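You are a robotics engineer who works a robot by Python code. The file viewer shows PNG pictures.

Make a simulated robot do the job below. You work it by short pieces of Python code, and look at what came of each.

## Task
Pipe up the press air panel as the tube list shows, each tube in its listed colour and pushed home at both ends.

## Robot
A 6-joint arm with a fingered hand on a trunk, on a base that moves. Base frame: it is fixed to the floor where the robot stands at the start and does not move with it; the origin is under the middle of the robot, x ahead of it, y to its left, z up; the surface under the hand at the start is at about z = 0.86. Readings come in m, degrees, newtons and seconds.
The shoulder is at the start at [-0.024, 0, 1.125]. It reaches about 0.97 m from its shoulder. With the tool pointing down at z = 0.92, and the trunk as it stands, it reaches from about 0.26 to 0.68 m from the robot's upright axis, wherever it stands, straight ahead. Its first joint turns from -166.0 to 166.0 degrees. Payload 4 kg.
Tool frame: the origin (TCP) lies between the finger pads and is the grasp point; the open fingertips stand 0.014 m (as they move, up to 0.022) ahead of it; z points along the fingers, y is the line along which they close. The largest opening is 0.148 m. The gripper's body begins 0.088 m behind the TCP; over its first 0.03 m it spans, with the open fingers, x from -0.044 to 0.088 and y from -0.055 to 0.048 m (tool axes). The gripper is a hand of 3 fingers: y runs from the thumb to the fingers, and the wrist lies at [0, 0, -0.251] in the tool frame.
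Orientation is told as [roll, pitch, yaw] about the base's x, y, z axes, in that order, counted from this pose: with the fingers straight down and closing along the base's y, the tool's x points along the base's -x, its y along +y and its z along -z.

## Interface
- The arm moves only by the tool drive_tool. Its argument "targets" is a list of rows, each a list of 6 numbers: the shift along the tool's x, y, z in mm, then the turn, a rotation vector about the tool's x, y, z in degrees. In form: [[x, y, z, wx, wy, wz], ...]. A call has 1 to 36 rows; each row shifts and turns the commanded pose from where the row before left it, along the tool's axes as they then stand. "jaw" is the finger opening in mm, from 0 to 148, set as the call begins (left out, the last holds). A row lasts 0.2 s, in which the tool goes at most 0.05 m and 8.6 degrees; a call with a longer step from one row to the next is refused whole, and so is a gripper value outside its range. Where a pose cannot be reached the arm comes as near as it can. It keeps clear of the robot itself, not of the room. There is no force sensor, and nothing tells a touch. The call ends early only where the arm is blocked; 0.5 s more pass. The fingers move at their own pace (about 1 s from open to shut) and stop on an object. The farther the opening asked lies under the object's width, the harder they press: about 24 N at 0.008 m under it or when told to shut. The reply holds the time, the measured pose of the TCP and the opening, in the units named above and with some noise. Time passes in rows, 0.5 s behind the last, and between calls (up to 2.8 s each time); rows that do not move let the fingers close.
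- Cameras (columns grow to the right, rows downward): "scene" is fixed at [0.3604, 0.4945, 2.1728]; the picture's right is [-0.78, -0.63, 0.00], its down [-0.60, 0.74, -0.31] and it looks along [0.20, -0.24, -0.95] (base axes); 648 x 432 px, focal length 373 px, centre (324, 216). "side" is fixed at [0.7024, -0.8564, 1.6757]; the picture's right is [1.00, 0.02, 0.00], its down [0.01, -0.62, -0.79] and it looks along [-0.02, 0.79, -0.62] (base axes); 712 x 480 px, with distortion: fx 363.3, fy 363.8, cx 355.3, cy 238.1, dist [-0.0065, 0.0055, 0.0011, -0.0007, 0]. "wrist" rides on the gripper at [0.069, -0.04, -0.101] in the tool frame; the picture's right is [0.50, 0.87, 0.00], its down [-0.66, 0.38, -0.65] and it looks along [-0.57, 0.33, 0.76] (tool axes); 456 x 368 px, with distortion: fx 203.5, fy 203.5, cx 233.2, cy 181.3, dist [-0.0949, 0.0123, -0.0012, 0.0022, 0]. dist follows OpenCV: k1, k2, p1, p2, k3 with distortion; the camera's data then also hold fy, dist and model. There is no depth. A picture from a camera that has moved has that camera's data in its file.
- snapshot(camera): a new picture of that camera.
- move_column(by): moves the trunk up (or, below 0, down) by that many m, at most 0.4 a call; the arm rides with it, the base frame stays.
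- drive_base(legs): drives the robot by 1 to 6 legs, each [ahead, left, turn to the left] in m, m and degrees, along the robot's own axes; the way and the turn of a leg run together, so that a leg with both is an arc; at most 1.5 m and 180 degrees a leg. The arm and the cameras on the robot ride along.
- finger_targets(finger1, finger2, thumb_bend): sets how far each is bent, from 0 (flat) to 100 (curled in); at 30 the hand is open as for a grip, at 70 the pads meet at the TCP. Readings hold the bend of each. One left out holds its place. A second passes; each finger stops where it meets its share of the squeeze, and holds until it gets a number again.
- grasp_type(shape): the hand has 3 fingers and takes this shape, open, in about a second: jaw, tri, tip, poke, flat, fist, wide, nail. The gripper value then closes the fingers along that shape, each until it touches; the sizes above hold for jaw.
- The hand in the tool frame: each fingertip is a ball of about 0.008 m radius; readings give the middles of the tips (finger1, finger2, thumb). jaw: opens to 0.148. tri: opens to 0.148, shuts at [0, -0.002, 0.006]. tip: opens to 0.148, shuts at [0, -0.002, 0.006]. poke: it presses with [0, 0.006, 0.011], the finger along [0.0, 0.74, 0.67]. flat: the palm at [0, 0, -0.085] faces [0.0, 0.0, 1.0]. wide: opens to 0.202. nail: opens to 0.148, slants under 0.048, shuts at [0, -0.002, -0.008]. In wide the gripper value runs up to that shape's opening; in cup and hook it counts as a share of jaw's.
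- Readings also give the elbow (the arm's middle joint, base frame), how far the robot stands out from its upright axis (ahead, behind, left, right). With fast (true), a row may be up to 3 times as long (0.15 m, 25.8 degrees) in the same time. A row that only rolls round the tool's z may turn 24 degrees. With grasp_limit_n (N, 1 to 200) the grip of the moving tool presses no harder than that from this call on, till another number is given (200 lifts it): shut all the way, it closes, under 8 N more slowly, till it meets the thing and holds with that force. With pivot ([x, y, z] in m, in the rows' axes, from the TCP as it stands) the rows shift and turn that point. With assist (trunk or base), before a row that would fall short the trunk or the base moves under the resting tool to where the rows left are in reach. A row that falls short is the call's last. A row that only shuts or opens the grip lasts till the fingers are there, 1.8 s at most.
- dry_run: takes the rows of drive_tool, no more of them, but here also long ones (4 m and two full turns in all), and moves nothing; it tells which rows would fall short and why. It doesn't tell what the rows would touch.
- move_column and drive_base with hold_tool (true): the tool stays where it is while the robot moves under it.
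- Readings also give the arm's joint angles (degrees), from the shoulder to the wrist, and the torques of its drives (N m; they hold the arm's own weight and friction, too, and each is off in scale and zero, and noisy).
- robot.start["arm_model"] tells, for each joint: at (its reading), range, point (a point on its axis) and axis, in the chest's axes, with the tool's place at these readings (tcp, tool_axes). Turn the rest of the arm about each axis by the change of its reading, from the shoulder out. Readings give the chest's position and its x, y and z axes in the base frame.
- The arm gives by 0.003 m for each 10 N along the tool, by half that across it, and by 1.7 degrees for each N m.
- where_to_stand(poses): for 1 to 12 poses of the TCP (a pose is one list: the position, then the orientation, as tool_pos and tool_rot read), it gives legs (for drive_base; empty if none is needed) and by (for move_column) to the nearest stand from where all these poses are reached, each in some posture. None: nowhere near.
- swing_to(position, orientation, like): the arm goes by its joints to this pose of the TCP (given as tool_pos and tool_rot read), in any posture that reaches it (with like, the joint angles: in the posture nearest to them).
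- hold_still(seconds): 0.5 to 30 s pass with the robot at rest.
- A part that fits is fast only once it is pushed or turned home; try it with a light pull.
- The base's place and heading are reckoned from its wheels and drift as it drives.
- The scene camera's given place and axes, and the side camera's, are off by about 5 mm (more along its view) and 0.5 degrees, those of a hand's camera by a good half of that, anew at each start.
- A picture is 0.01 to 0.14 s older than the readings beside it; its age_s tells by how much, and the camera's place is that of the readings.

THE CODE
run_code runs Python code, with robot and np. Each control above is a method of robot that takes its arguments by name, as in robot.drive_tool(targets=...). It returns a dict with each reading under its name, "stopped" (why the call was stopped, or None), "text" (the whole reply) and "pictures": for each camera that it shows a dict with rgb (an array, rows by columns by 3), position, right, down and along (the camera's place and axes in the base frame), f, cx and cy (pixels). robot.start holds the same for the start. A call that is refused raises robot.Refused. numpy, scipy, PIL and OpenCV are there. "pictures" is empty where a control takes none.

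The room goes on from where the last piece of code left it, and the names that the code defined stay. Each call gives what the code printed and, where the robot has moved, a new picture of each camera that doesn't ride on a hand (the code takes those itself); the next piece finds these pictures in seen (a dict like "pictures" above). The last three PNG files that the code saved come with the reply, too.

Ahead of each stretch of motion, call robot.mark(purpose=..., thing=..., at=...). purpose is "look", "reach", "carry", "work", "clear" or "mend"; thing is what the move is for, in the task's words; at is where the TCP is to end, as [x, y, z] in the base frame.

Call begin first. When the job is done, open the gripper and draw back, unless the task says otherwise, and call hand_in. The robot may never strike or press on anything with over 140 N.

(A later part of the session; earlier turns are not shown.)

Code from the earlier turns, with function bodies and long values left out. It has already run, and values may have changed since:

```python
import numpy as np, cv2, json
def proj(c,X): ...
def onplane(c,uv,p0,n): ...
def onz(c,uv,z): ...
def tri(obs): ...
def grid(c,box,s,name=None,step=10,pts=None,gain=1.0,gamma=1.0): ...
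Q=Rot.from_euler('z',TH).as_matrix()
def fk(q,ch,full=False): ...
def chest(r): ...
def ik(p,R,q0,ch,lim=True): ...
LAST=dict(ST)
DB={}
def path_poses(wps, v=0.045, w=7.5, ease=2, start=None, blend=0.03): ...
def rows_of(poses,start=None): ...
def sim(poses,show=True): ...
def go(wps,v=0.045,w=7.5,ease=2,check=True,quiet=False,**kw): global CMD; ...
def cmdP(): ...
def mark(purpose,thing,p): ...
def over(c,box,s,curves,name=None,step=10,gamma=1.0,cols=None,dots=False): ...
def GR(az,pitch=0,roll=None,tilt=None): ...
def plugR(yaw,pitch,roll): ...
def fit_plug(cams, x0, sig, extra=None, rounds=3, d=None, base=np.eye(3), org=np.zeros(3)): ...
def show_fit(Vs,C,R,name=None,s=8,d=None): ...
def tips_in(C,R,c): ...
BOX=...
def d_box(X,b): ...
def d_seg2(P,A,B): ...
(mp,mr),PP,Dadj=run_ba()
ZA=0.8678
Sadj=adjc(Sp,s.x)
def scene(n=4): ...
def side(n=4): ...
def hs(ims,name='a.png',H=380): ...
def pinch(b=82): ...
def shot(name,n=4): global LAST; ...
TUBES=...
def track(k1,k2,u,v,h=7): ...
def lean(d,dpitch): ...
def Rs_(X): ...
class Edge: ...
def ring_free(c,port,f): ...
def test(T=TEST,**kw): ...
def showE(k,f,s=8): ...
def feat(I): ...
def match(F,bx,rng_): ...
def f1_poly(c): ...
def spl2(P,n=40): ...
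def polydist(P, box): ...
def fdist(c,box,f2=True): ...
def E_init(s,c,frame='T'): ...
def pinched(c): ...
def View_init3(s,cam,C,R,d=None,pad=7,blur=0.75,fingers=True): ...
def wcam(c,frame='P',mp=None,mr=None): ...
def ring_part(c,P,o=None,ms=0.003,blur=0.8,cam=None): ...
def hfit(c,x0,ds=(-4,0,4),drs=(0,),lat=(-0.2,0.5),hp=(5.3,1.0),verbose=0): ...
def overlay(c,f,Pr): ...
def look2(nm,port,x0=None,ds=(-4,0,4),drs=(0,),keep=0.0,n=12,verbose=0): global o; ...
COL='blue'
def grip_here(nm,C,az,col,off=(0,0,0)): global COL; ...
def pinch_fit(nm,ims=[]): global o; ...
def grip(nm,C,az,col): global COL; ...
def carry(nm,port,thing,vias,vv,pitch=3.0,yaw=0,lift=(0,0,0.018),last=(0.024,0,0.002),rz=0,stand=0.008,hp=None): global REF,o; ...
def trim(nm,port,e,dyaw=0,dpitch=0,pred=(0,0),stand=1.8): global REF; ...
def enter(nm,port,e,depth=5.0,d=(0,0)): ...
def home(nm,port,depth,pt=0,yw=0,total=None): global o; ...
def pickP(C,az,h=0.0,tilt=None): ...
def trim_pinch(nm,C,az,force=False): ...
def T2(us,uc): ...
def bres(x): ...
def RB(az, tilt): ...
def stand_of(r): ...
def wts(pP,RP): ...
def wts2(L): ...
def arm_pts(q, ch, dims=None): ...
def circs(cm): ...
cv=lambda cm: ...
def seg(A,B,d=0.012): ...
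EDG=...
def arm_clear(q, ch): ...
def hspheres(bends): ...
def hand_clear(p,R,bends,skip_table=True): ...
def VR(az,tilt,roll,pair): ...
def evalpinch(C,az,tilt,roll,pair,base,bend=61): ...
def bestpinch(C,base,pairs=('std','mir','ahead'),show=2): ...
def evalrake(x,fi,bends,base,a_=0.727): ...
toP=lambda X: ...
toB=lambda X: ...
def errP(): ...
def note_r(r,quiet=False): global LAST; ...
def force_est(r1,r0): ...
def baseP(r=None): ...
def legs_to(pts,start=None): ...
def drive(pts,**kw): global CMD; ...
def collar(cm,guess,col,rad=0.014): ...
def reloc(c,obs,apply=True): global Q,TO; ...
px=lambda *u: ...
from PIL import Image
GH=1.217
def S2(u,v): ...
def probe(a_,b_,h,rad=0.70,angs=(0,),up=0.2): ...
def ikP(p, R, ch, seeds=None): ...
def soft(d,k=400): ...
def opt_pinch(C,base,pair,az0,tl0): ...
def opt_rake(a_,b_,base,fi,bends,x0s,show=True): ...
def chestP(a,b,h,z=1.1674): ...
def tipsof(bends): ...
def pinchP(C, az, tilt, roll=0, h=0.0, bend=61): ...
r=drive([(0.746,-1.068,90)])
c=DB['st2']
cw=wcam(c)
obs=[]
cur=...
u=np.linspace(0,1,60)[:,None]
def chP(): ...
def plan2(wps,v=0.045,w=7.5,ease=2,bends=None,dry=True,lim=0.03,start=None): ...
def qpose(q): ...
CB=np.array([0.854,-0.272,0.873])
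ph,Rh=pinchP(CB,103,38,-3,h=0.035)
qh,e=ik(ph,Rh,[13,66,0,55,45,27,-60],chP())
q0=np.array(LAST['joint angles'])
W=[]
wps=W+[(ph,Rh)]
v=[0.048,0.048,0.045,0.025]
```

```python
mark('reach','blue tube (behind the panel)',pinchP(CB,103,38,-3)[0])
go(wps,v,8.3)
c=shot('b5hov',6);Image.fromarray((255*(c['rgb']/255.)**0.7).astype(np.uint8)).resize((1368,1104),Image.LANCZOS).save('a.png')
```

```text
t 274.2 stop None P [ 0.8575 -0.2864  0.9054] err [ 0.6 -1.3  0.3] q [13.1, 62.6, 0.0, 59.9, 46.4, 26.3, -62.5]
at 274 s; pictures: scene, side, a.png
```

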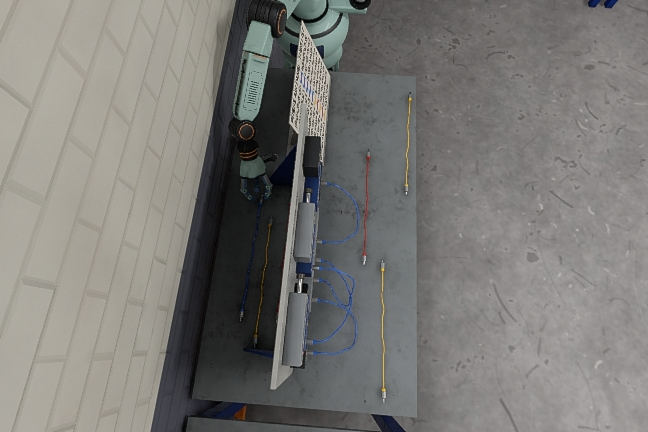

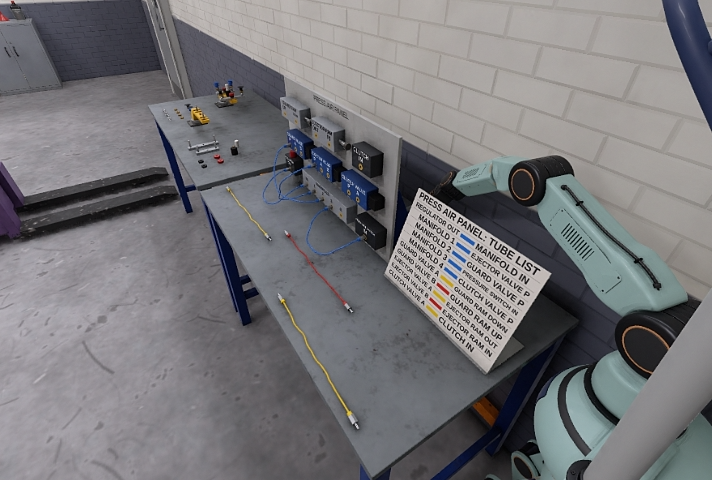

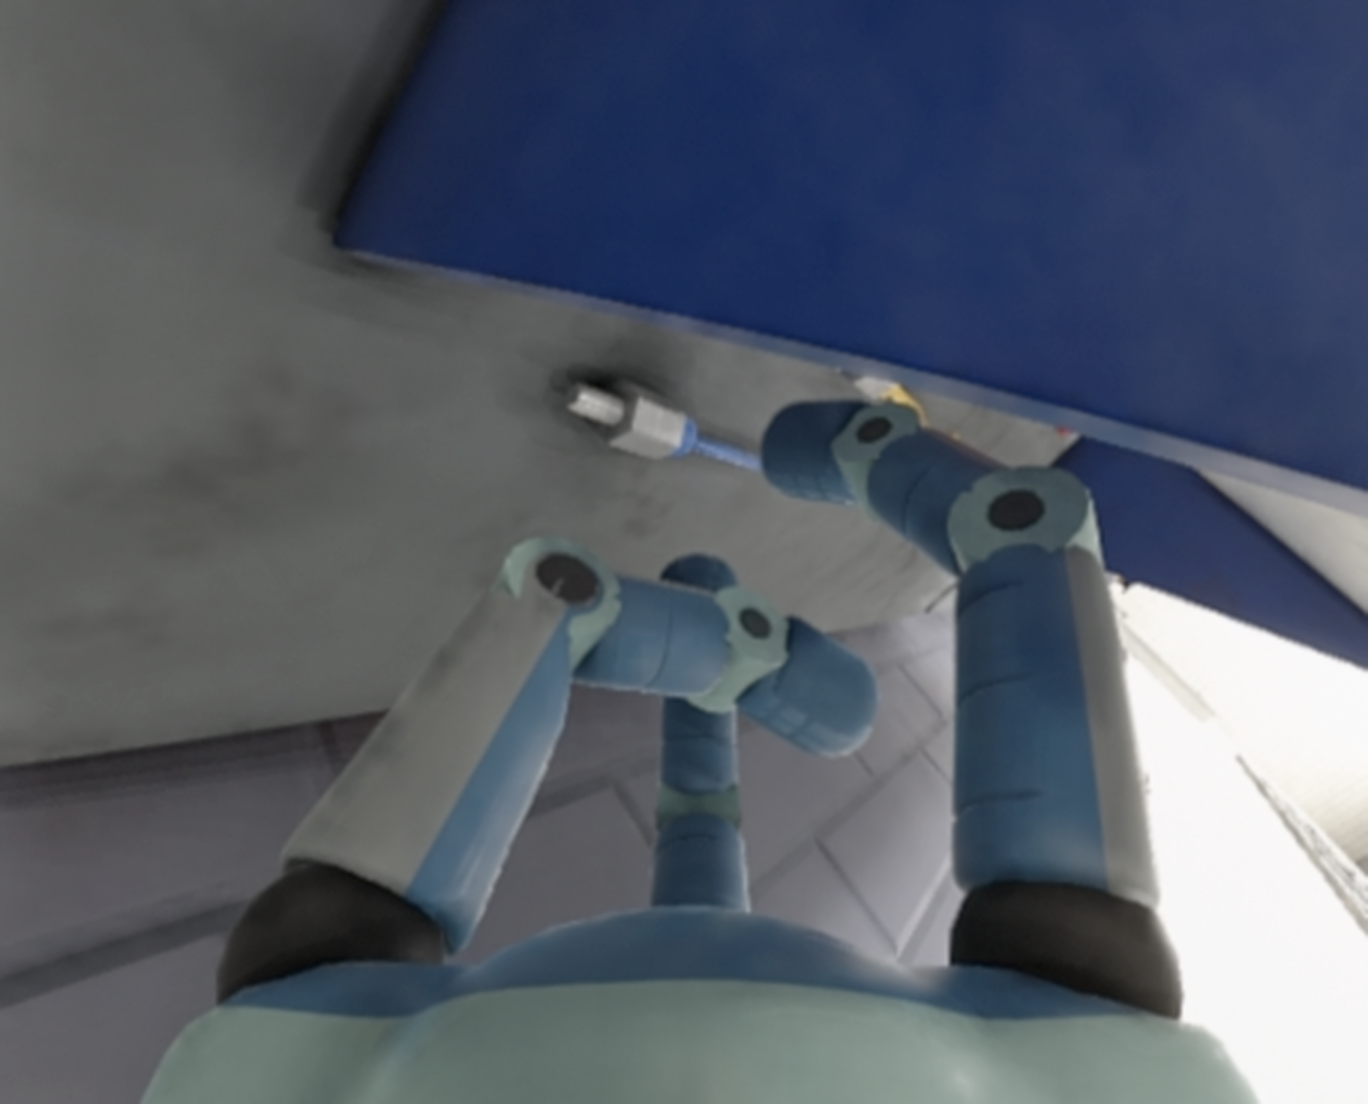

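```python
cw=wcam(c)
R_=[fit_plug([cw],np.r_[854+da_,-264+db_,ZA*1e3,-92,0,ro],(4,4,.3,30,1.0,60),rounds=2) for da_,db_ in((0,0),(3,-3),(-3,3),(0,4),(0,-4)) for ro in(0,30)]
R_.sort(key=lambda t:t[1])
for b in R_[:4]:print(np.round(b[0],1),round(b[1],2))
b=R_[0];im1=show_fit(b[2],*b[3])
cur=[proj(cw,np.linspace([.843,b_,.861],[.69,b_,1.217],60)[:28]) for b_ in(-.348,-.338)]+[proj(cw,np.linspace([.843,-.348,.861],[.78,-.348,.861],10))]
im2=over(cw,(60,0,456,200),2.5,cur,step=0,gamma=0.7)
hs([im1,im2],H=500)
print('tail',onz(cw,(337/3-.33,246/3-.33),0.861),'cam',cw['position'])
sc=scene(6);q=np.array(LAST['joint angles']);_,_,pts,axs=fk(q,chP(),True);sh,el,wr=pts[1],pts[2],pts[4];d=(el-sh)/np.linalg.norm(el-sh);up_=np.cross(d,axs[1]);
cur=[proj(sc,np.linspace(sh,el,10)+s1*0.037*axs[1]+s2*0.05*up_) for s1 in(-1,1) for s2 in(-1,1)]+[proj(sc,np.linspace([.7455,-.866,1.146],[.7455,-.44,1.146],10))]
over(sc,(220,0,360,130),8,cur,'b.png',step=0,gamma=0.7)
```

```text
[ 856.  -265.9  868.   -91.2   -1.1    3.6] 0.54
[ 856.1 -265.6  867.8  -90.9   -1.5   63.4] 0.55
[ 856.1 -265.6  867.7  -91.2   -1.     3.2] 0.55
[ 856.2 -265.2  867.6  -91.1   -1.5   63.7] 0.55
tail [ 0.8469 -0.3534  0.861 ] cam [ 0.8116 -0.3939  0.9638]
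at 274 s; pictures: a.png, b.png
```

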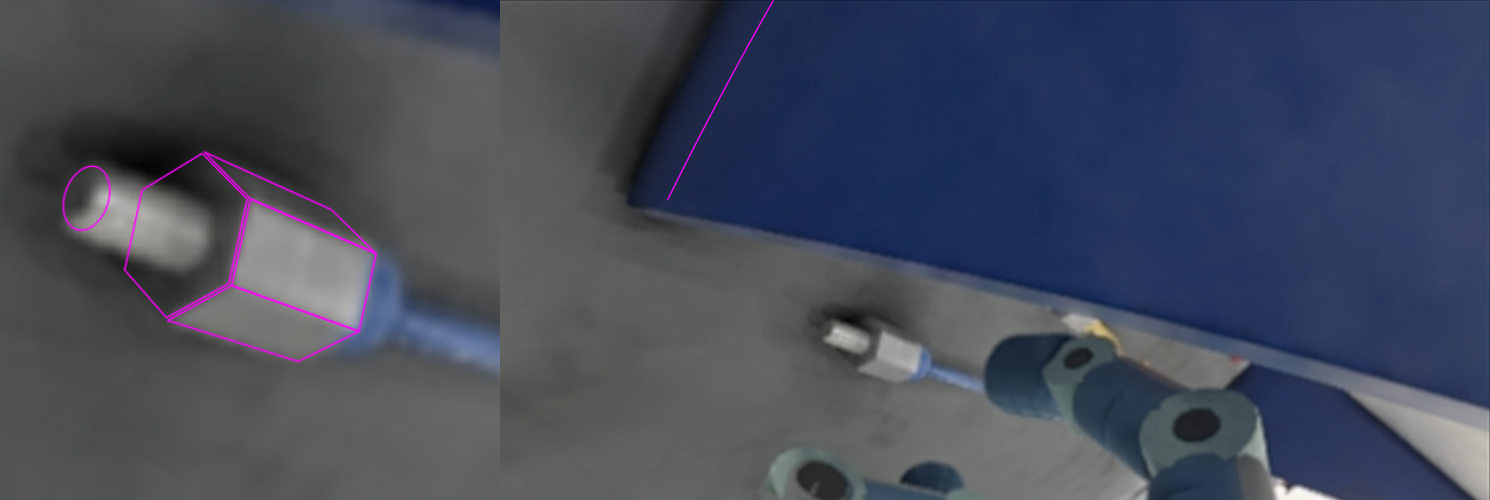

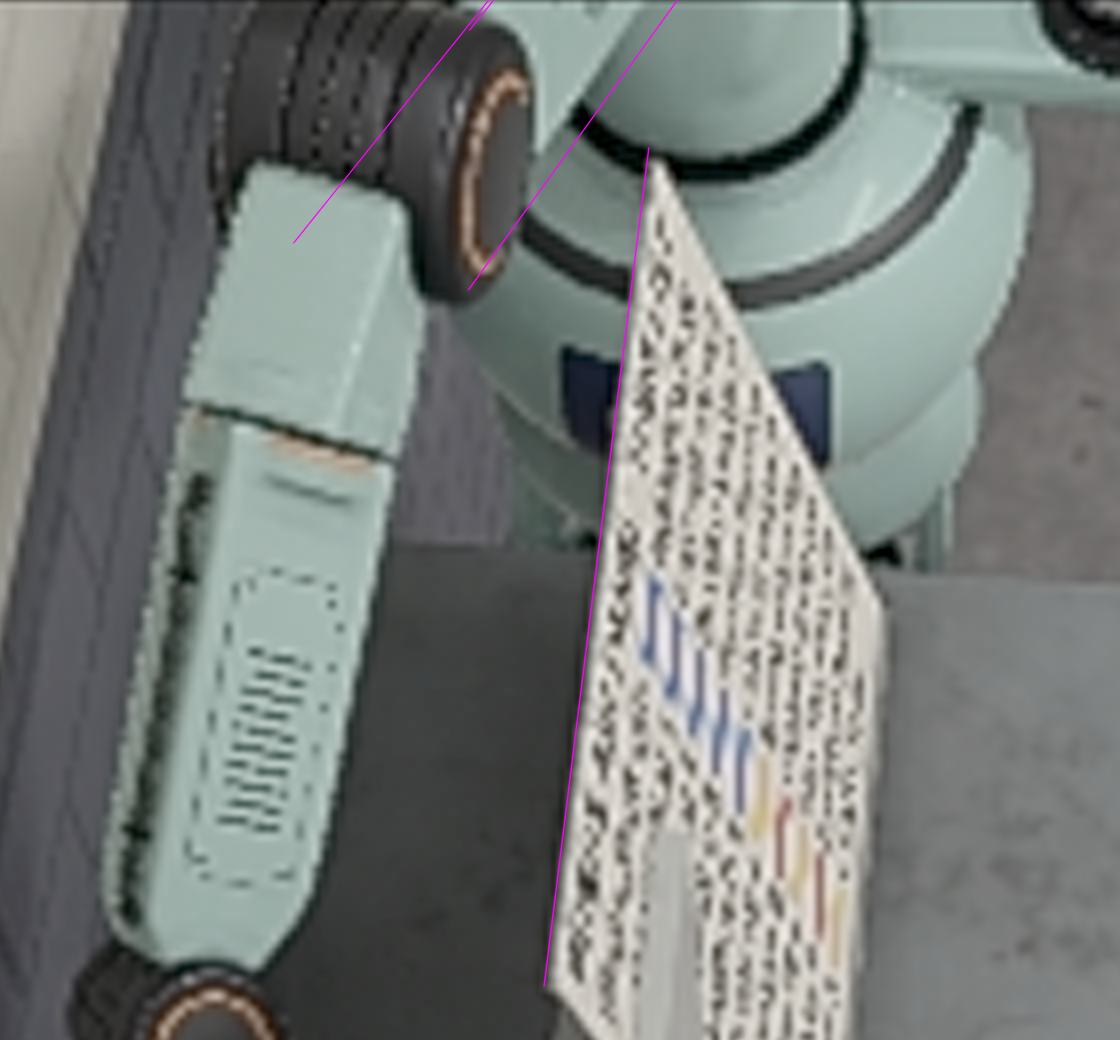

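```python
g=cv2.GaussianBlur(c['rgb'].astype(np.float32),(0,0),0.6);P_=[]
for u_ in(150,200,250,300,350,400,440):
    v0=int(246/3+(u_-112)*0.245);col=g[v0-14:v0+6,u_,0];k=np.argmax(col>col[:3].mean()+10);P_.append(onplane(cw,(u_,v0-14+k-0.3),[0,-0.3534,0],np.array([0,1.,0])))
P_=np.array(P_);print(np.round(P_,4));k=np.polyfit(P_[:,2],P_[:,0],1);print(k,np.polyval(k,[0.861,1.0,1.217]))
```

```text
[[ 0.8328 -0.3534  0.8931]
 [ 0.8218 -0.3534  0.9182]
 [ 0.8148 -0.3534  0.9342]
 [ 0.8098 -0.3534  0.9458]
 [ 0.8059 -0.3534  0.9548]
 [ 0.8026 -0.3534  0.9621]
 [ 0.8003 -0.3534  0.9672]]
[-0.4378  1.2238] [0.8468 0.786  0.691 ]
at 274 s; pictures: none, as the robot has not moved
```

```python
def d_obs(X):
    D={k:d_box(X,b) for k,b in BOX.items()}
    az=X[:,[0,2]]
    D['sign']=np.hypot(d_seg2(az,np.array([.635,.86]),np.array([.7435,1.145])),np.maximum(0,np.maximum(-.866-X[:,1],X[:,1]+.438)))-0.002
    A,B=np.array([.691,GH]),np.array([.847,.86]);n=np.array([GH-.86,.156]);n/=np.linalg.norm(n)
    dt=np.where(((az-A)@n<0)&(az[:,0]>.69),0,np.minimum(d_seg2(az,A,B),d_seg2(az,A,np.array([.69,.86]))))
    for nm,b in(('gusL',.25),('gusR',-.3504)): D[nm]=np.hypot(dt,np.maximum(0,abs(X[:,1]-b)-.003))
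    return D
u=np.linspace(0,1,60)[:,None]
EDG['gus']=np.vstack([np.array([.691,b_,GH])*(1-u)+np.array([.847,b_,.861])*u for b_ in(-.3534,-.3474)])
CB=np.array([0.856,-0.272,0.8725]);pt,Rt=pinchP(CB,103,37,-2);e=errP()
wps=[(pt-e+[0,0,0.008],Rt),(pt-e,Rt)];v=[0.014,0.006]
poses,qs=plan2(wps,v,6,ease=1)
go(wps,v,6,ease=1)
c=shot('b5dn',6);cw=wcam(c);print(tips_in(np.array([0.856,-0.2657,ZA]),plugR(-91,0,0),c))
Image.fromarray((255*(c['rgb']/255.)**0.7).astype(np.uint8)[60:240,130:370]).resize((1200,900),Image.LANCZOS).save('a.png')
```

```text
n 5 maxerr 0.0 qmin [ 13.  63.   0.  57.  45.  25. -62.] qmax [ 13.  67.   0.  59.  46.  27. -61.] dq [0. 1. 0. 1. 1. 0. 1.]
{'hand-gusR': (21, 4), 'up-sign': (22, 4), 'fing-gusR': (25, 4), 'fing-table': (3, 4)} q end [ 13.  67.   0.  57.  45.  25. -62.]
every row is in reach
fingertips at the last pose, as now bent (base frame): [[0.875, 0.263, 0.873], [0.904, 0.294, 0.872], [0.901, 0.269, 0.917]]
t 275.7 stop None P [ 0.8598 -0.2842  0.87  ] err [ 0.7  0.1 -0.1] q [12.9, 66.7, 0.0, 57.2, 45.9, 25.1, -62.7]
[[ 12.3 -20.3   5.3]
 [  1.   20.3   3.4]
 [ 20.3   5.   49.8]]
at 276 s; pictures: scene, side, a.png
```

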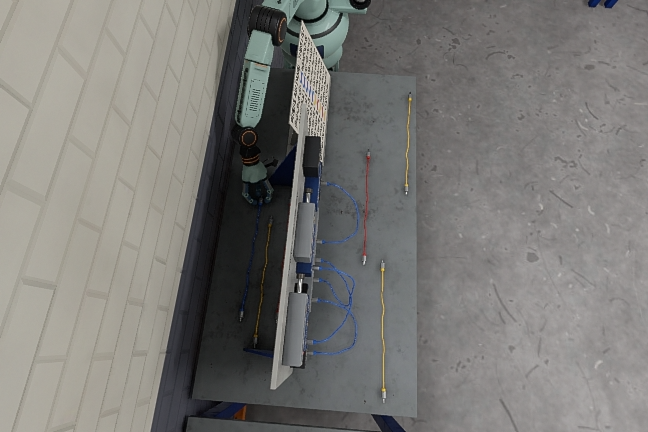

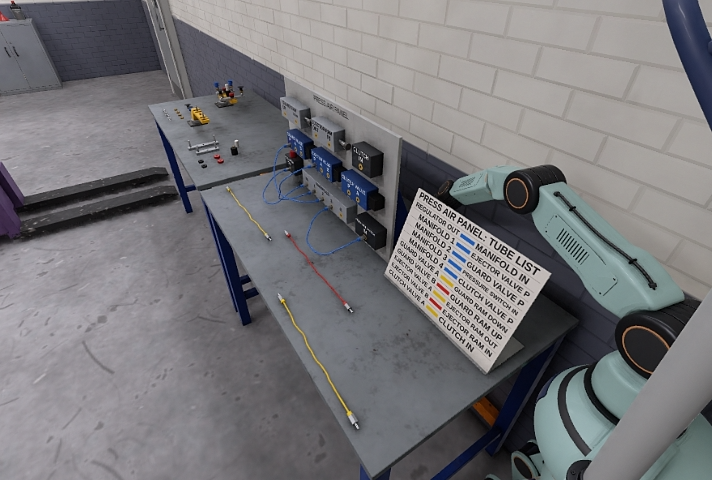

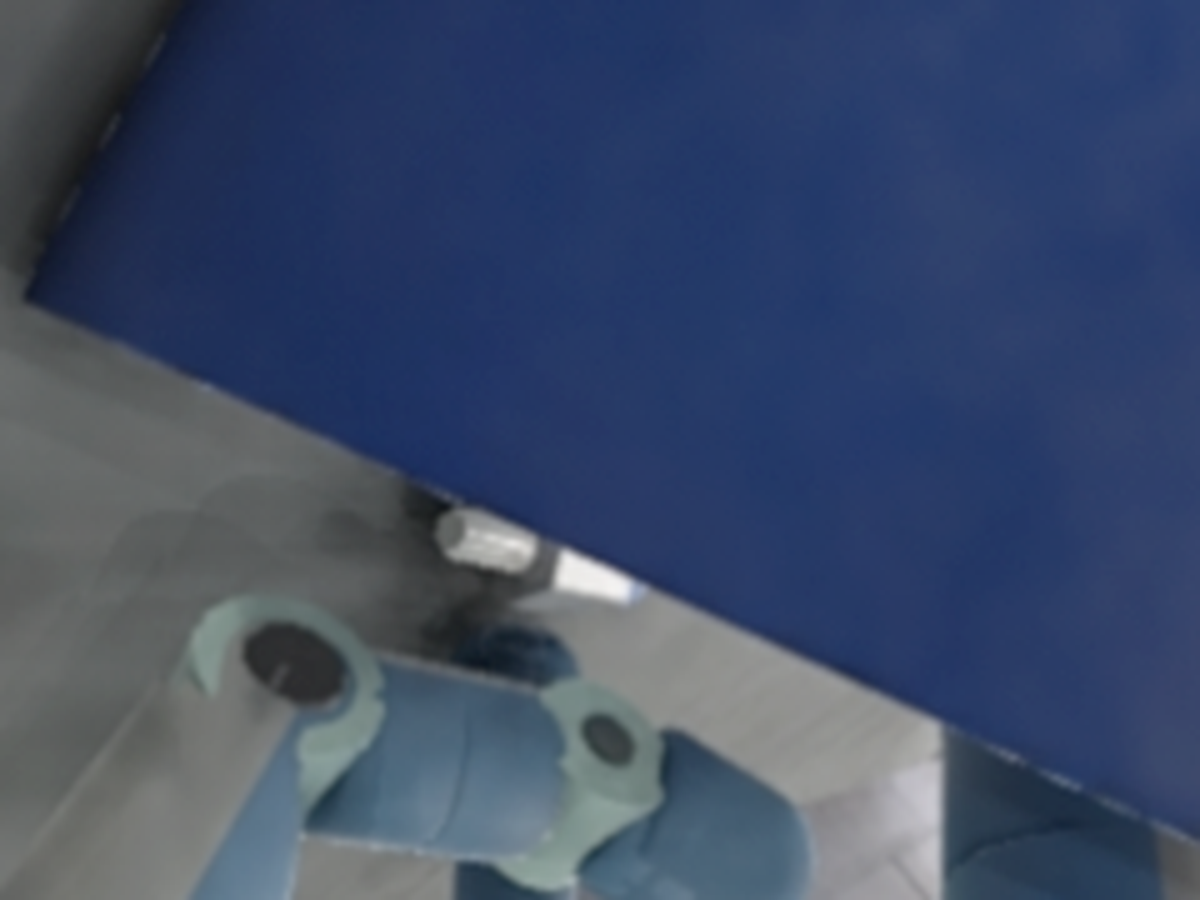

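```python
t=pinch(82)
c=shot('b5p',6);cw=wcam(c);print(tips_in(np.array([0.856,-0.2657,ZA]),plugR(-91,0,0),c))
Image.fromarray((255*(c['rgb']/255.)**0.7).astype(np.uint8)[60:240,130:370]).resize((1200,900),Image.LANCZOS).save('a.png')
```

```text
pinch [[12.0, 1.5, 0.9], [-13.5, 4.8, 1.8]] [70.0, 69.0, 100.0] dz 0.6
[[20.8 -8.3  3.2]
 [11.5 15.7  3.6]
 [21.3  5.6 52.1]]
at 277 s; pictures: scene, side, a.png
```

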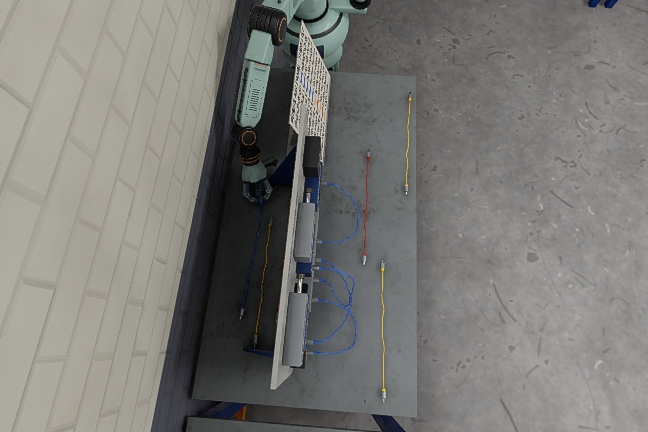

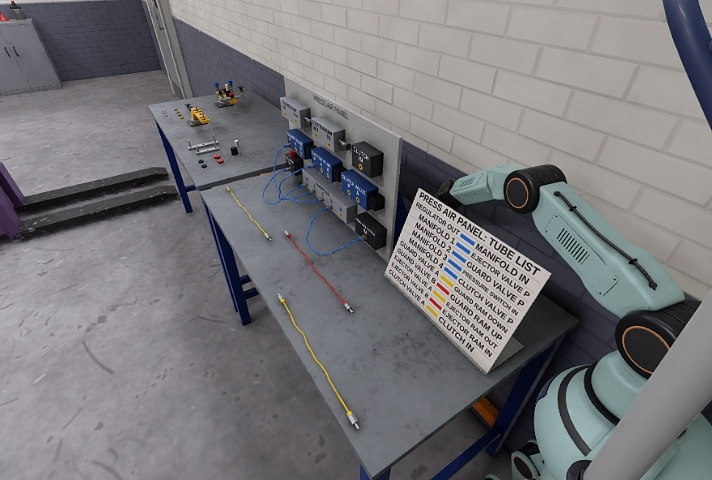

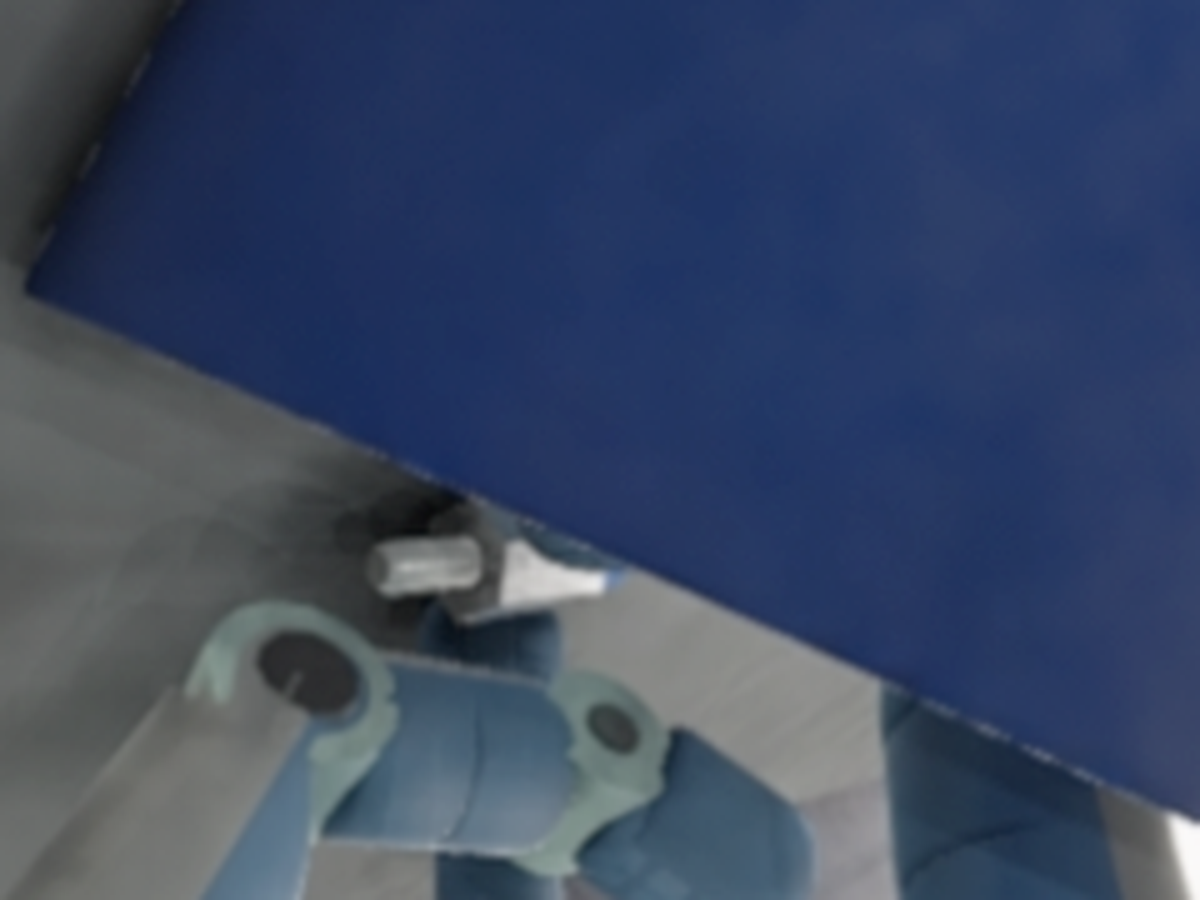

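```python
p,R=cmdP()
def carry_wps(lane,b0,bend,az,tl):
    return [(np.array([0.875,-0.30,1.10]),GR(100,tilt=40)),(np.array([0.88,-0.35,1.33]),GR(92,tilt=52)),(np.array([0.865,-0.50,1.57]),GR(86,tilt=68)),(np.array([0.78,-0.56,1.64]),GR(90,tilt=72)),(np.array([0.66,-0.55,1.63]),GR(100,tilt=70)),(np.array([lane+0.02,-0.43,1.45]),GR(105,tilt=58)),(np.array([lane,b0-0.02,1.31]),GR(105,tilt=48)),(np.array([lane,b0-0.25,1.13]),GR(105,tilt=34)),(np.array([lane,bend+0.03,0.93]),GR(az,tilt=tl)),(np.array([lane,bend,0.885]),GR(az,tilt=tl))]
wl=[(p+[0,0,0.012],R),(p+[0.002,-0.002,0.05],R)]
wps=wl+carry_wps(0.525,-0.345,-0.82,108,20);v=[0.01,0.02]+[0.04,0.045,0.045,0.04,0.04,0.04,0.035,0.04,0.035,0.015]
poses,qs=plan2(wps,v,7.5);print(np.round(qs[::5]))
mark('carry','blue tube (to the front of the bench)',[0.525,-0.82,0.875])
go(wl,[0.01,0.02],ease=1)
c=shot('b5l',6);Image.fromarray((255*(c['rgb']/255.)**0.7).astype(np.uint8)[60:240,130:370]).resize((1200,900),Image.LANCZOS).save('a.png');print(LAST['fingertips'])
```

```text
n 57 maxerr 0.0263 qmin [ -48.  -13.    0.   57. -143.   11.  -62.] qmax [ 18.  66.   0. 147.  45.  44. 172.] dq [ 6.  5.  0.  8. 17.  3. 20.]
{'up-sign': (22, 0), 'hand-gusR': (22, 0), 'fing-gusR': (26, 0), 'fing-table': (2, 0)} q end [ -48.   28.    0.  147. -143.   22.  172.]
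every row is in reach
fingertips at the last pose, as now bent (base frame): [[0.658, 0.008, 1.342], [0.673, 0.028, 1.344], [0.677, 0.006, 1.388]]
[[  13.   66.    0.   57.   45.   26.  -62.]
 [  14.   53.    0.   64.   37.   29.  -53.]
 [  15.   32.    0.   71.   30.   33.  -40.]
 [  16.   11.    0.   76.   26.   35.  -30.]
 [  16.   -7.    0.   76.   20.   40.  -20.]
 [  -8.  -11.    0.   73.    0.   44.   -1.]
 [ -19.    3.    0.   75.   -8.   37.    7.]
 [ -19.   20.    0.   70.   -7.   36.    7.]
 [ -24.   11.    0.  100.  -16.   26.   20.]
 [ -32.    6.    0.  127.  -38.   17.   49.]
 [ -41.   14.    0.  143.  -99.   11.  119.]
 [ -48.   27.    0.  147. -142.   21.  171.]]
t 278.2 stop None P [ 0.8599 -0.2867  0.9177] err [-1.2 -0.4 -2.4] q [13.2, 61.4, 0.0, 59.4, 40.9, 27.7, -57.5]
[[0.012, 0.0015, 0.0009], [-0.014, 0.005, 0.002], [-0.0002, 0.0286, -0.0401]]
at 278 s; pictures: scene, side, a.png
```

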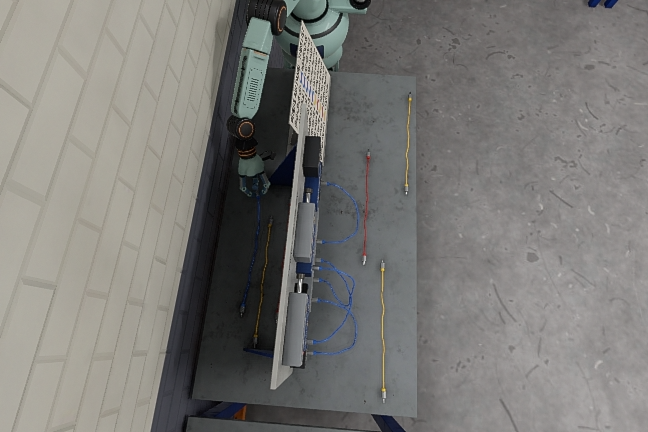

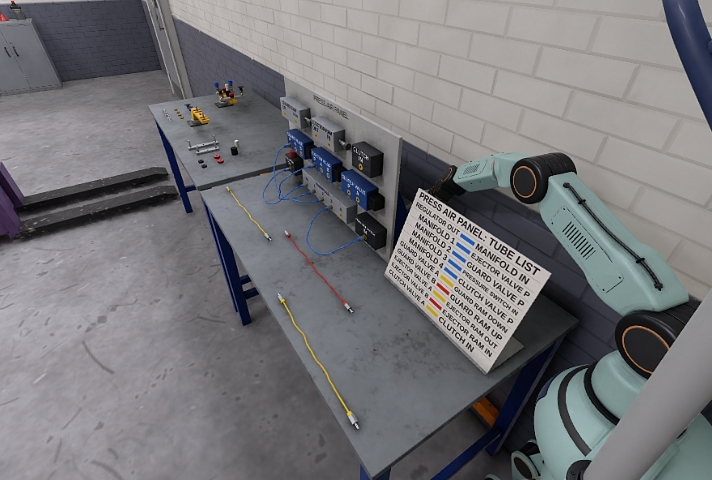

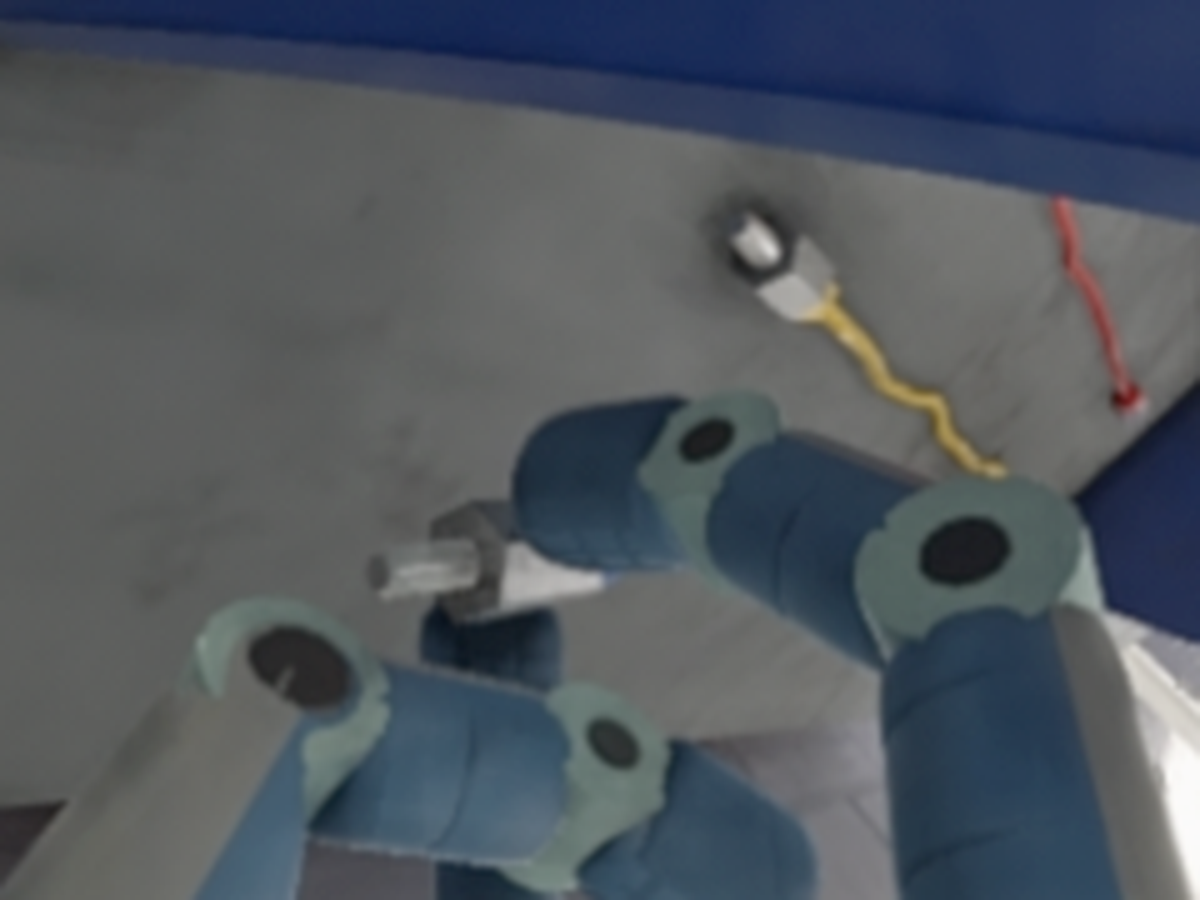

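```python
cw=wcam(c)
R_=[fit_plug([cw],np.r_[810+da_,-188+db_,ZA*1e3,-90,0,ro],(4,4,.3,30,1.0,60),rounds=3) for da_,db_ in((0,0),(3,-3),(-3,3),(0,4),(0,-4)) for ro in(0,30)]
R_.sort(key=lambda t:t[1])
for b in R_[:3]:print(np.round(b[0],1),round(b[1],2))
b=R_[0];Y3FIT=b[0];show_fit(b[2],*b[3],name='a.png')
wps=[(np.array([0.875,-0.30,1.10]),GR(100,tilt=40)),(np.array([0.88,-0.35,1.33]),GR(92,tilt=52)),(np.array([0.865,-0.50,1.57]),GR(86,tilt=68)),(np.array([0.78,-0.56,1.64]),GR(90,tilt=72)),(np.array([0.66,-0.55,1.63]),GR(100,tilt=70)),(np.array([0.545,-0.43,1.45]),GR(105,tilt=56)),(np.array([0.525,-0.365,1.31]),GR(102,tilt=46))]
wps2=[(np.array([0.525,-0.595,1.13]),GR(97,tilt=27)),(np.array([0.525,-0.785,0.93]),GR(88,tilt=13)),(np.array([0.525,-0.815,0.885]),GR(87,tilt=12))]
v=[0.04,0.045,0.045,0.04,0.04,0.04,0.035];v2=[0.04,0.035,0.015]
poses,qs=plan2(wps+wps2,v+v2,7.5);print(np.round(qs[::5]))
print(robot.dry_run(targets=rows_of([poses[k] for k in range(1,len(poses),2)]+[poses[-1]]))['text'][:300])
```

```text
Traceback (most recent call last):
  File "code197", line 2, in <module>
    R_=[fit_plug([cw],np.r_[810+da_,-188+db_,ZA*1e3,-90,0,ro],(4,4,.3,30,1.0,60),rounds=3) for da_,db_ in((0,0),(3,-3),(-3,3),(0,4),(0,-4)) for ro in(0,30)]
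        ~~~~~~~~^^^^^^^^^^^^^^^^^^^^^^^^^^^^^^^^^^^^^^^^^^^^^^^^^^^^^^^^^^^^^^^^^^^^^^^^^^
  File "code17", line 97, in fit_plug
    Vs=[View(cm,*pose(x),d) for cm in cams]
        ~~~~^^^^^^^^^^^^^^^
  File "code136", line 16, in View_init3
    s.use=(cv2.dilate(sil,_k(3))>0)&notend&(m==0)&~(stem&~hexs)
          ~~~~~~~~~~~~~~~~~~~~~~~~~~~~~~~~^^~~~~~
ValueError: operands could not be broadcast together with shapes (37,38) (0,38)
at 278 s; pictures: none, as the robot has not moved
```

```python
print(proj(cw,np.array([[.81,-.188,ZA],[.81,-.208,ZA]])))
```

```text
[[289.1477 116.5818]
 [282.33   109.9502]]
at 278 s; pictures: none, as the robot has not moved
```

```python
def fit_lying(c,ab,az,col,spread=3,daz=(0,),name='a.png'):
    global COL
    COL=col;cw=wcam(c);cw.pop('src',None)
    R_=[fit_plug([cw],np.r_[ab[0]*1e3+da_*spread,ab[1]*1e3+db_*spread,ZA*1e3,az+dz_,0,ro],(4,4,.3,30,1.0,60),rounds=3) for da_,db_ in((0,0),(1,-1),(-1,1),(1,1),(-1,-1)) for ro in(0,30) for dz_ in daz]
    R_.sort(key=lambda t:t[1])
    for b in R_[:3]:print(np.round(b[0],1),round(b[1],2))
    b=R_[0];im=show_fit(b[2],*b[3],name=name);return b[0],im
Y3FIT,_=fit_lying(c,(0.81,-0.188),-90,'yellow')
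wps=[(np.array([0.875,-0.30,1.10]),GR(100,tilt=40)),(np.array([0.88,-0.35,1.33]),GR(92,tilt=52)),(np.array([0.865,-0.50,1.57]),GR(86,tilt=68)),(np.array([0.78,-0.56,1.64]),GR(90,tilt=72)),(np.array([0.66,-0.55,1.63]),GR(100,tilt=70)),(np.array([0.545,-0.43,1.45]),GR(105,tilt=56)),(np.array([0.525,-0.365,1.31]),GR(102,tilt=46))]
wps2=[(np.array([0.525,-0.595,1.13]),GR(97,tilt=27)),(np.array([0.525,-0.785,0.93]),GR(88,tilt=13)),(np.array([0.525,-0.815,0.885]),GR(87,tilt=12))]
v=[0.04,0.045,0.045,0.04,0.04,0.04,0.035];v2=[0.04,0.035,0.015]
poses,qs=plan2(wps+wps2,v+v2,7.5);print(np.round(qs[::5]))
print(robot.dry_run(targets=rows_of([poses[k] for k in range(1,len(poses),2)]+[poses[-1]]))['text'][:300])
```

```text
[ 809.6 -187.6  867.7  -89.7   -2.     3.8] 0.66
[ 809.6 -188.4  868.1  -89.7   -1.8    3.4] 0.67
[ 809.7 -188.5  868.2  -89.5   -1.7    4.9] 0.67
n 54 maxerr 0.0 qmin [-47. -13.   0.  60. -91.  12. -57.] qmax [ 18.  60.   0. 142.  41.  44. 140.] dq [ 6.  5.  0.  8. 10.  2. 11.]
{'fing-table': (12, 53)} q end [-47.  28.   0. 142. -91.  12. 140.]
every row is in reach
fingertips at the last pose, as now bent (base frame): [[0.677, -0.032, 1.262], [0.695, -0.013, 1.263], [0.691, -0.03, 1.311]]
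[[ 13.  60.   0.  60.  41.  28. -57.]
 [ 14.  41.   0.  67.  31.  33. -44.]
 [ 15.  21.   0.  72.  26.  35. -32.]
 [ 17.  -1.   0.  78.  23.  37. -24.]
 [  4. -13.   0.  75.   8.  43.  -8.]
 [-16.  -4.   0.  75.  -6.  41.   5.]
 [-20.  14.   0.  70.  -9.  39.   9.]
 [-23.  19.   0.  81. -15.  37.  20.]
 [-30.   9.   0. 111. -24.  32.  40.]
 [-38.  12.   0. 130. -37.  23.  68.]
 [-46.  24.   0. 140. -71.  13. 117.]]
every row is in reach
fingertips at the last pose, as now bent (base frame): [[0.879, -0.362, 0.883], [0.901, -0.347, 0.883], [0.882, -0.341, 0.93]]
at 278 s; pictures: scene, side, a.png
```

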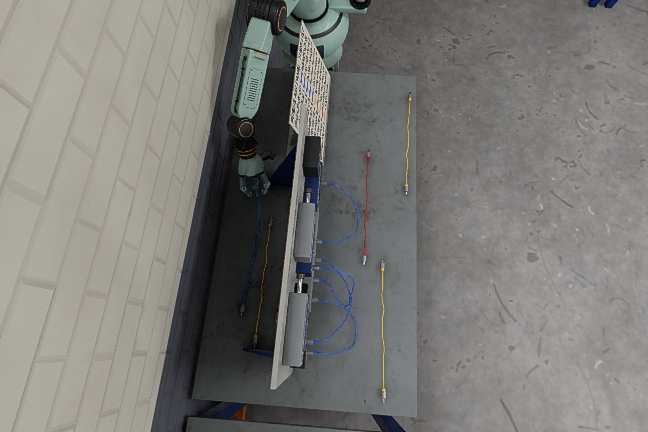

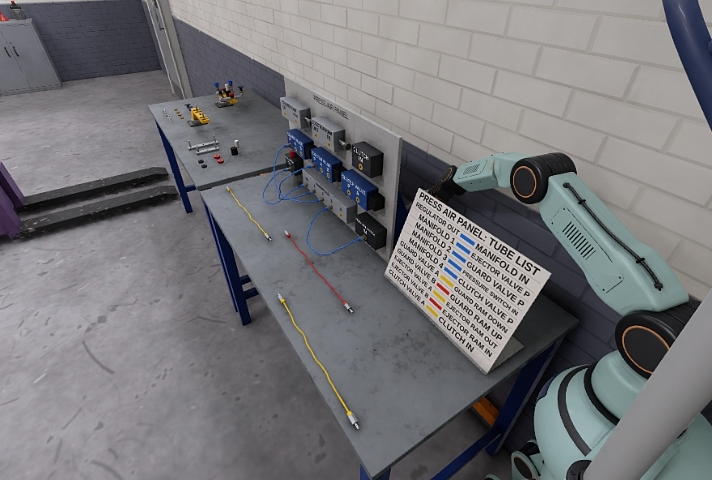

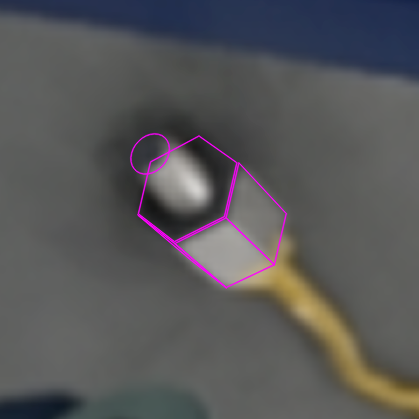

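```python
wps[-1]=(np.array([0.527,-0.372,1.335]),GR(102,tilt=47))
poses,qs=plan2(wps,v,7.5,dry=False)
mark('carry','blue tube (to the front of the bench)',[0.525,-0.815,0.875])
go(wps,v,7.5,ease=3)
print(LAST['fingertips'])
sd_=side(3);Image.fromarray(sd_['rgb'][60:400,230:560]).resize((1155,1190),Image.LANCZOS).save('a.png')
c=shot('b5h',3);Image.fromarray(c['rgb']).resize((912,736),Image.LANCZOS).save('b.png')
```

```text
n 35 maxerr 0.0 qmin [-20. -13.   0.  60. -10.  28. -57.] qmax [18. 60.  0. 78. 41. 43. 12.] dq [6. 5. 0. 2. 4. 2. 4.]
{} q end [-20.  24.   0.  64. -10.  42.  12.]
t 285.9 stop None P [ 0.5257 -0.374   1.3352] err [-1.3 -2.   0.2] q [-20.6, 23.4, 0.0, 64.9, -11.1, 41.4, 13.0]
[[0.012, 0.0015, 0.0009], [-0.0134, 0.0039, 0.0025], [-0.0002, 0.0286, -0.0401]]
at 291 s; pictures: scene, side, a.png, b.png
```

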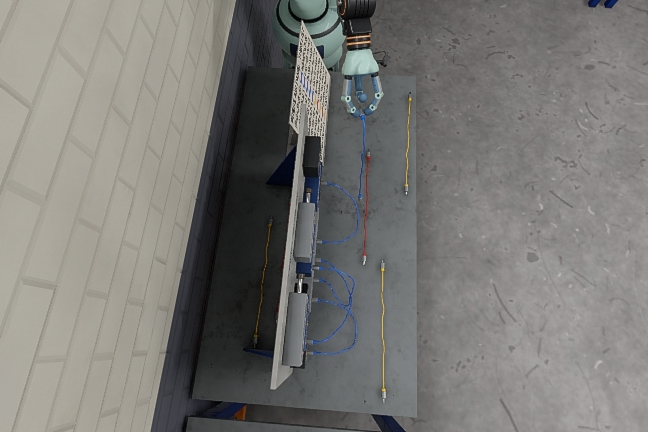

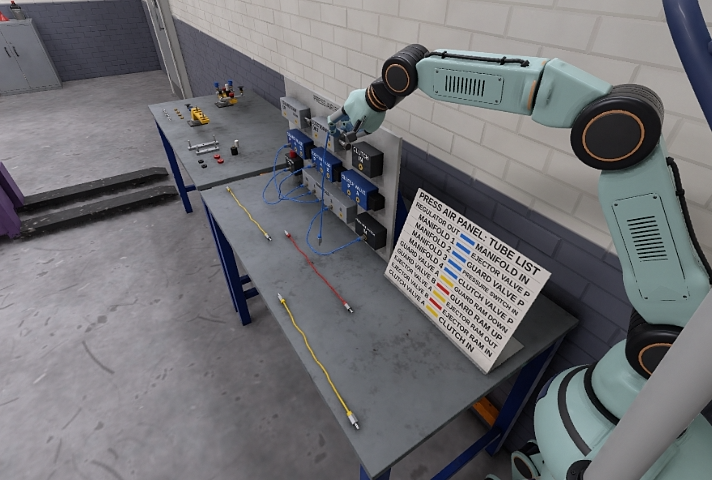

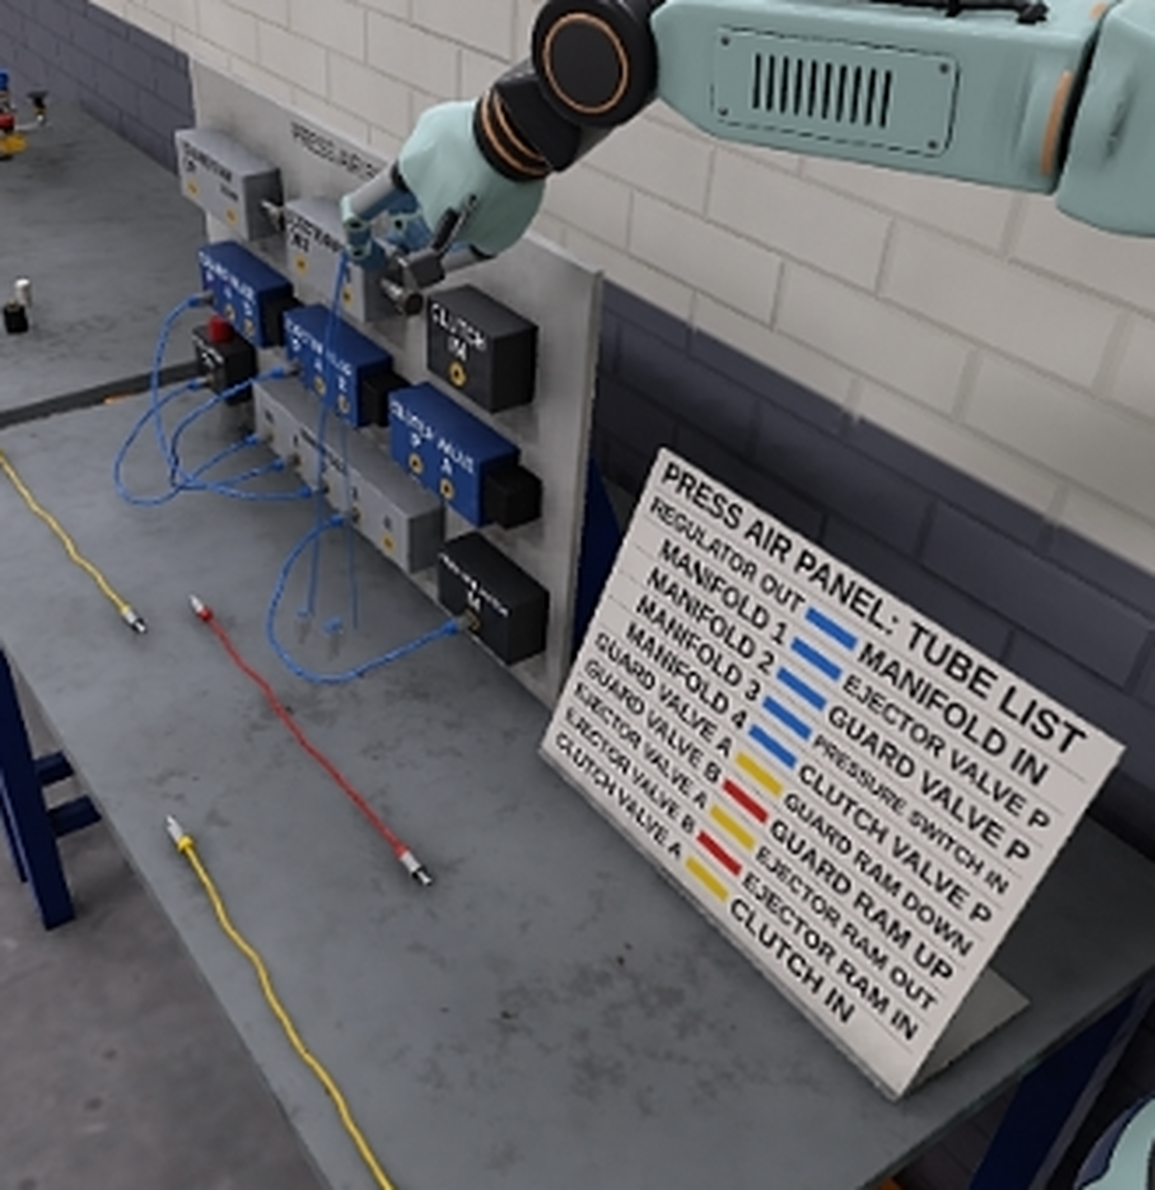

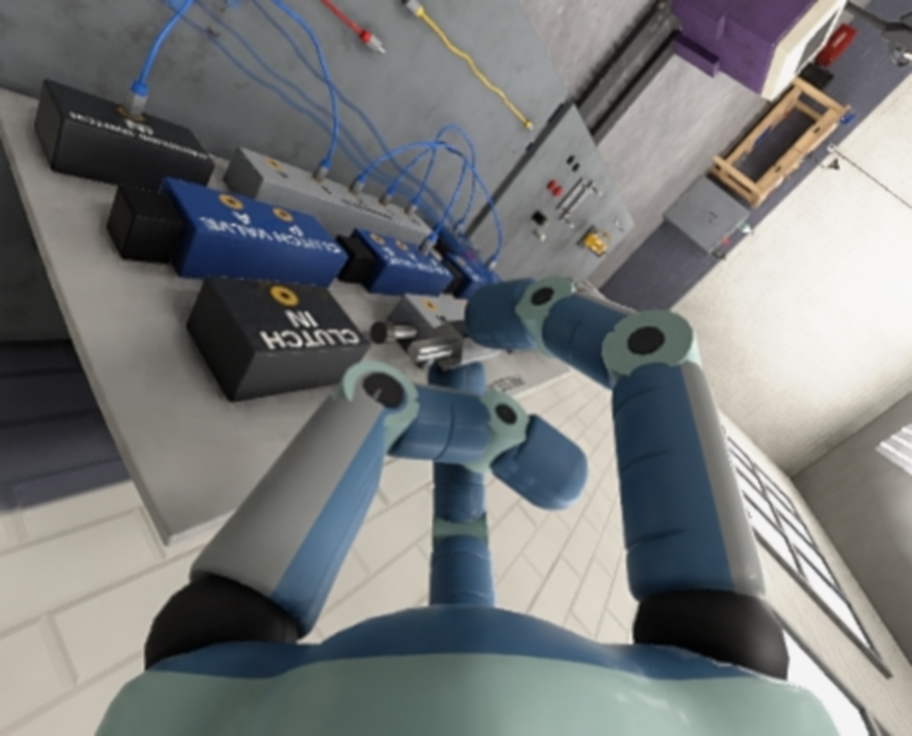

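```python
A_=dict(Sadj);A_['rgb']=seen['scene']['rgb'];B_=dict(Dadj);B_['rgb']=seen['side']['rgb']
i1=grid(A_,(320,165,385,255),8,None,10);i2=grid(B_,(295,195,385,265),9,None,10)
hs([i1,i2],H=700);print(tri([(A_,(360,197)),(B_,(321,238))]));print(np.round(TUBES['t4'][::4],3))
```

```text
(array([ 0.4952, -0.2812,  0.9601]), [array([-1.1, -0.6]), array([-1.4,  0.2])])
[[ 0.604 -0.116  0.942]
 [ 0.579 -0.115  0.937]
 [ 0.555 -0.119  0.927]
 [ 0.532 -0.128  0.916]
 [ 0.513 -0.142  0.904]
 [ 0.499 -0.161  0.894]
 [ 0.491 -0.185  0.888]
 [ 0.488 -0.211  0.885]
 [ 0.489 -0.238  0.886]
 [ 0.493 -0.263  0.89 ]
 [ 0.503 -0.285  0.897]
 [ 0.518 -0.303  0.908]
 [ 0.538 -0.317  0.919]
 [ 0.561 -0.326  0.93 ]
 [ 0.585 -0.33   0.938]]
at 291 s; pictures: a.png
```

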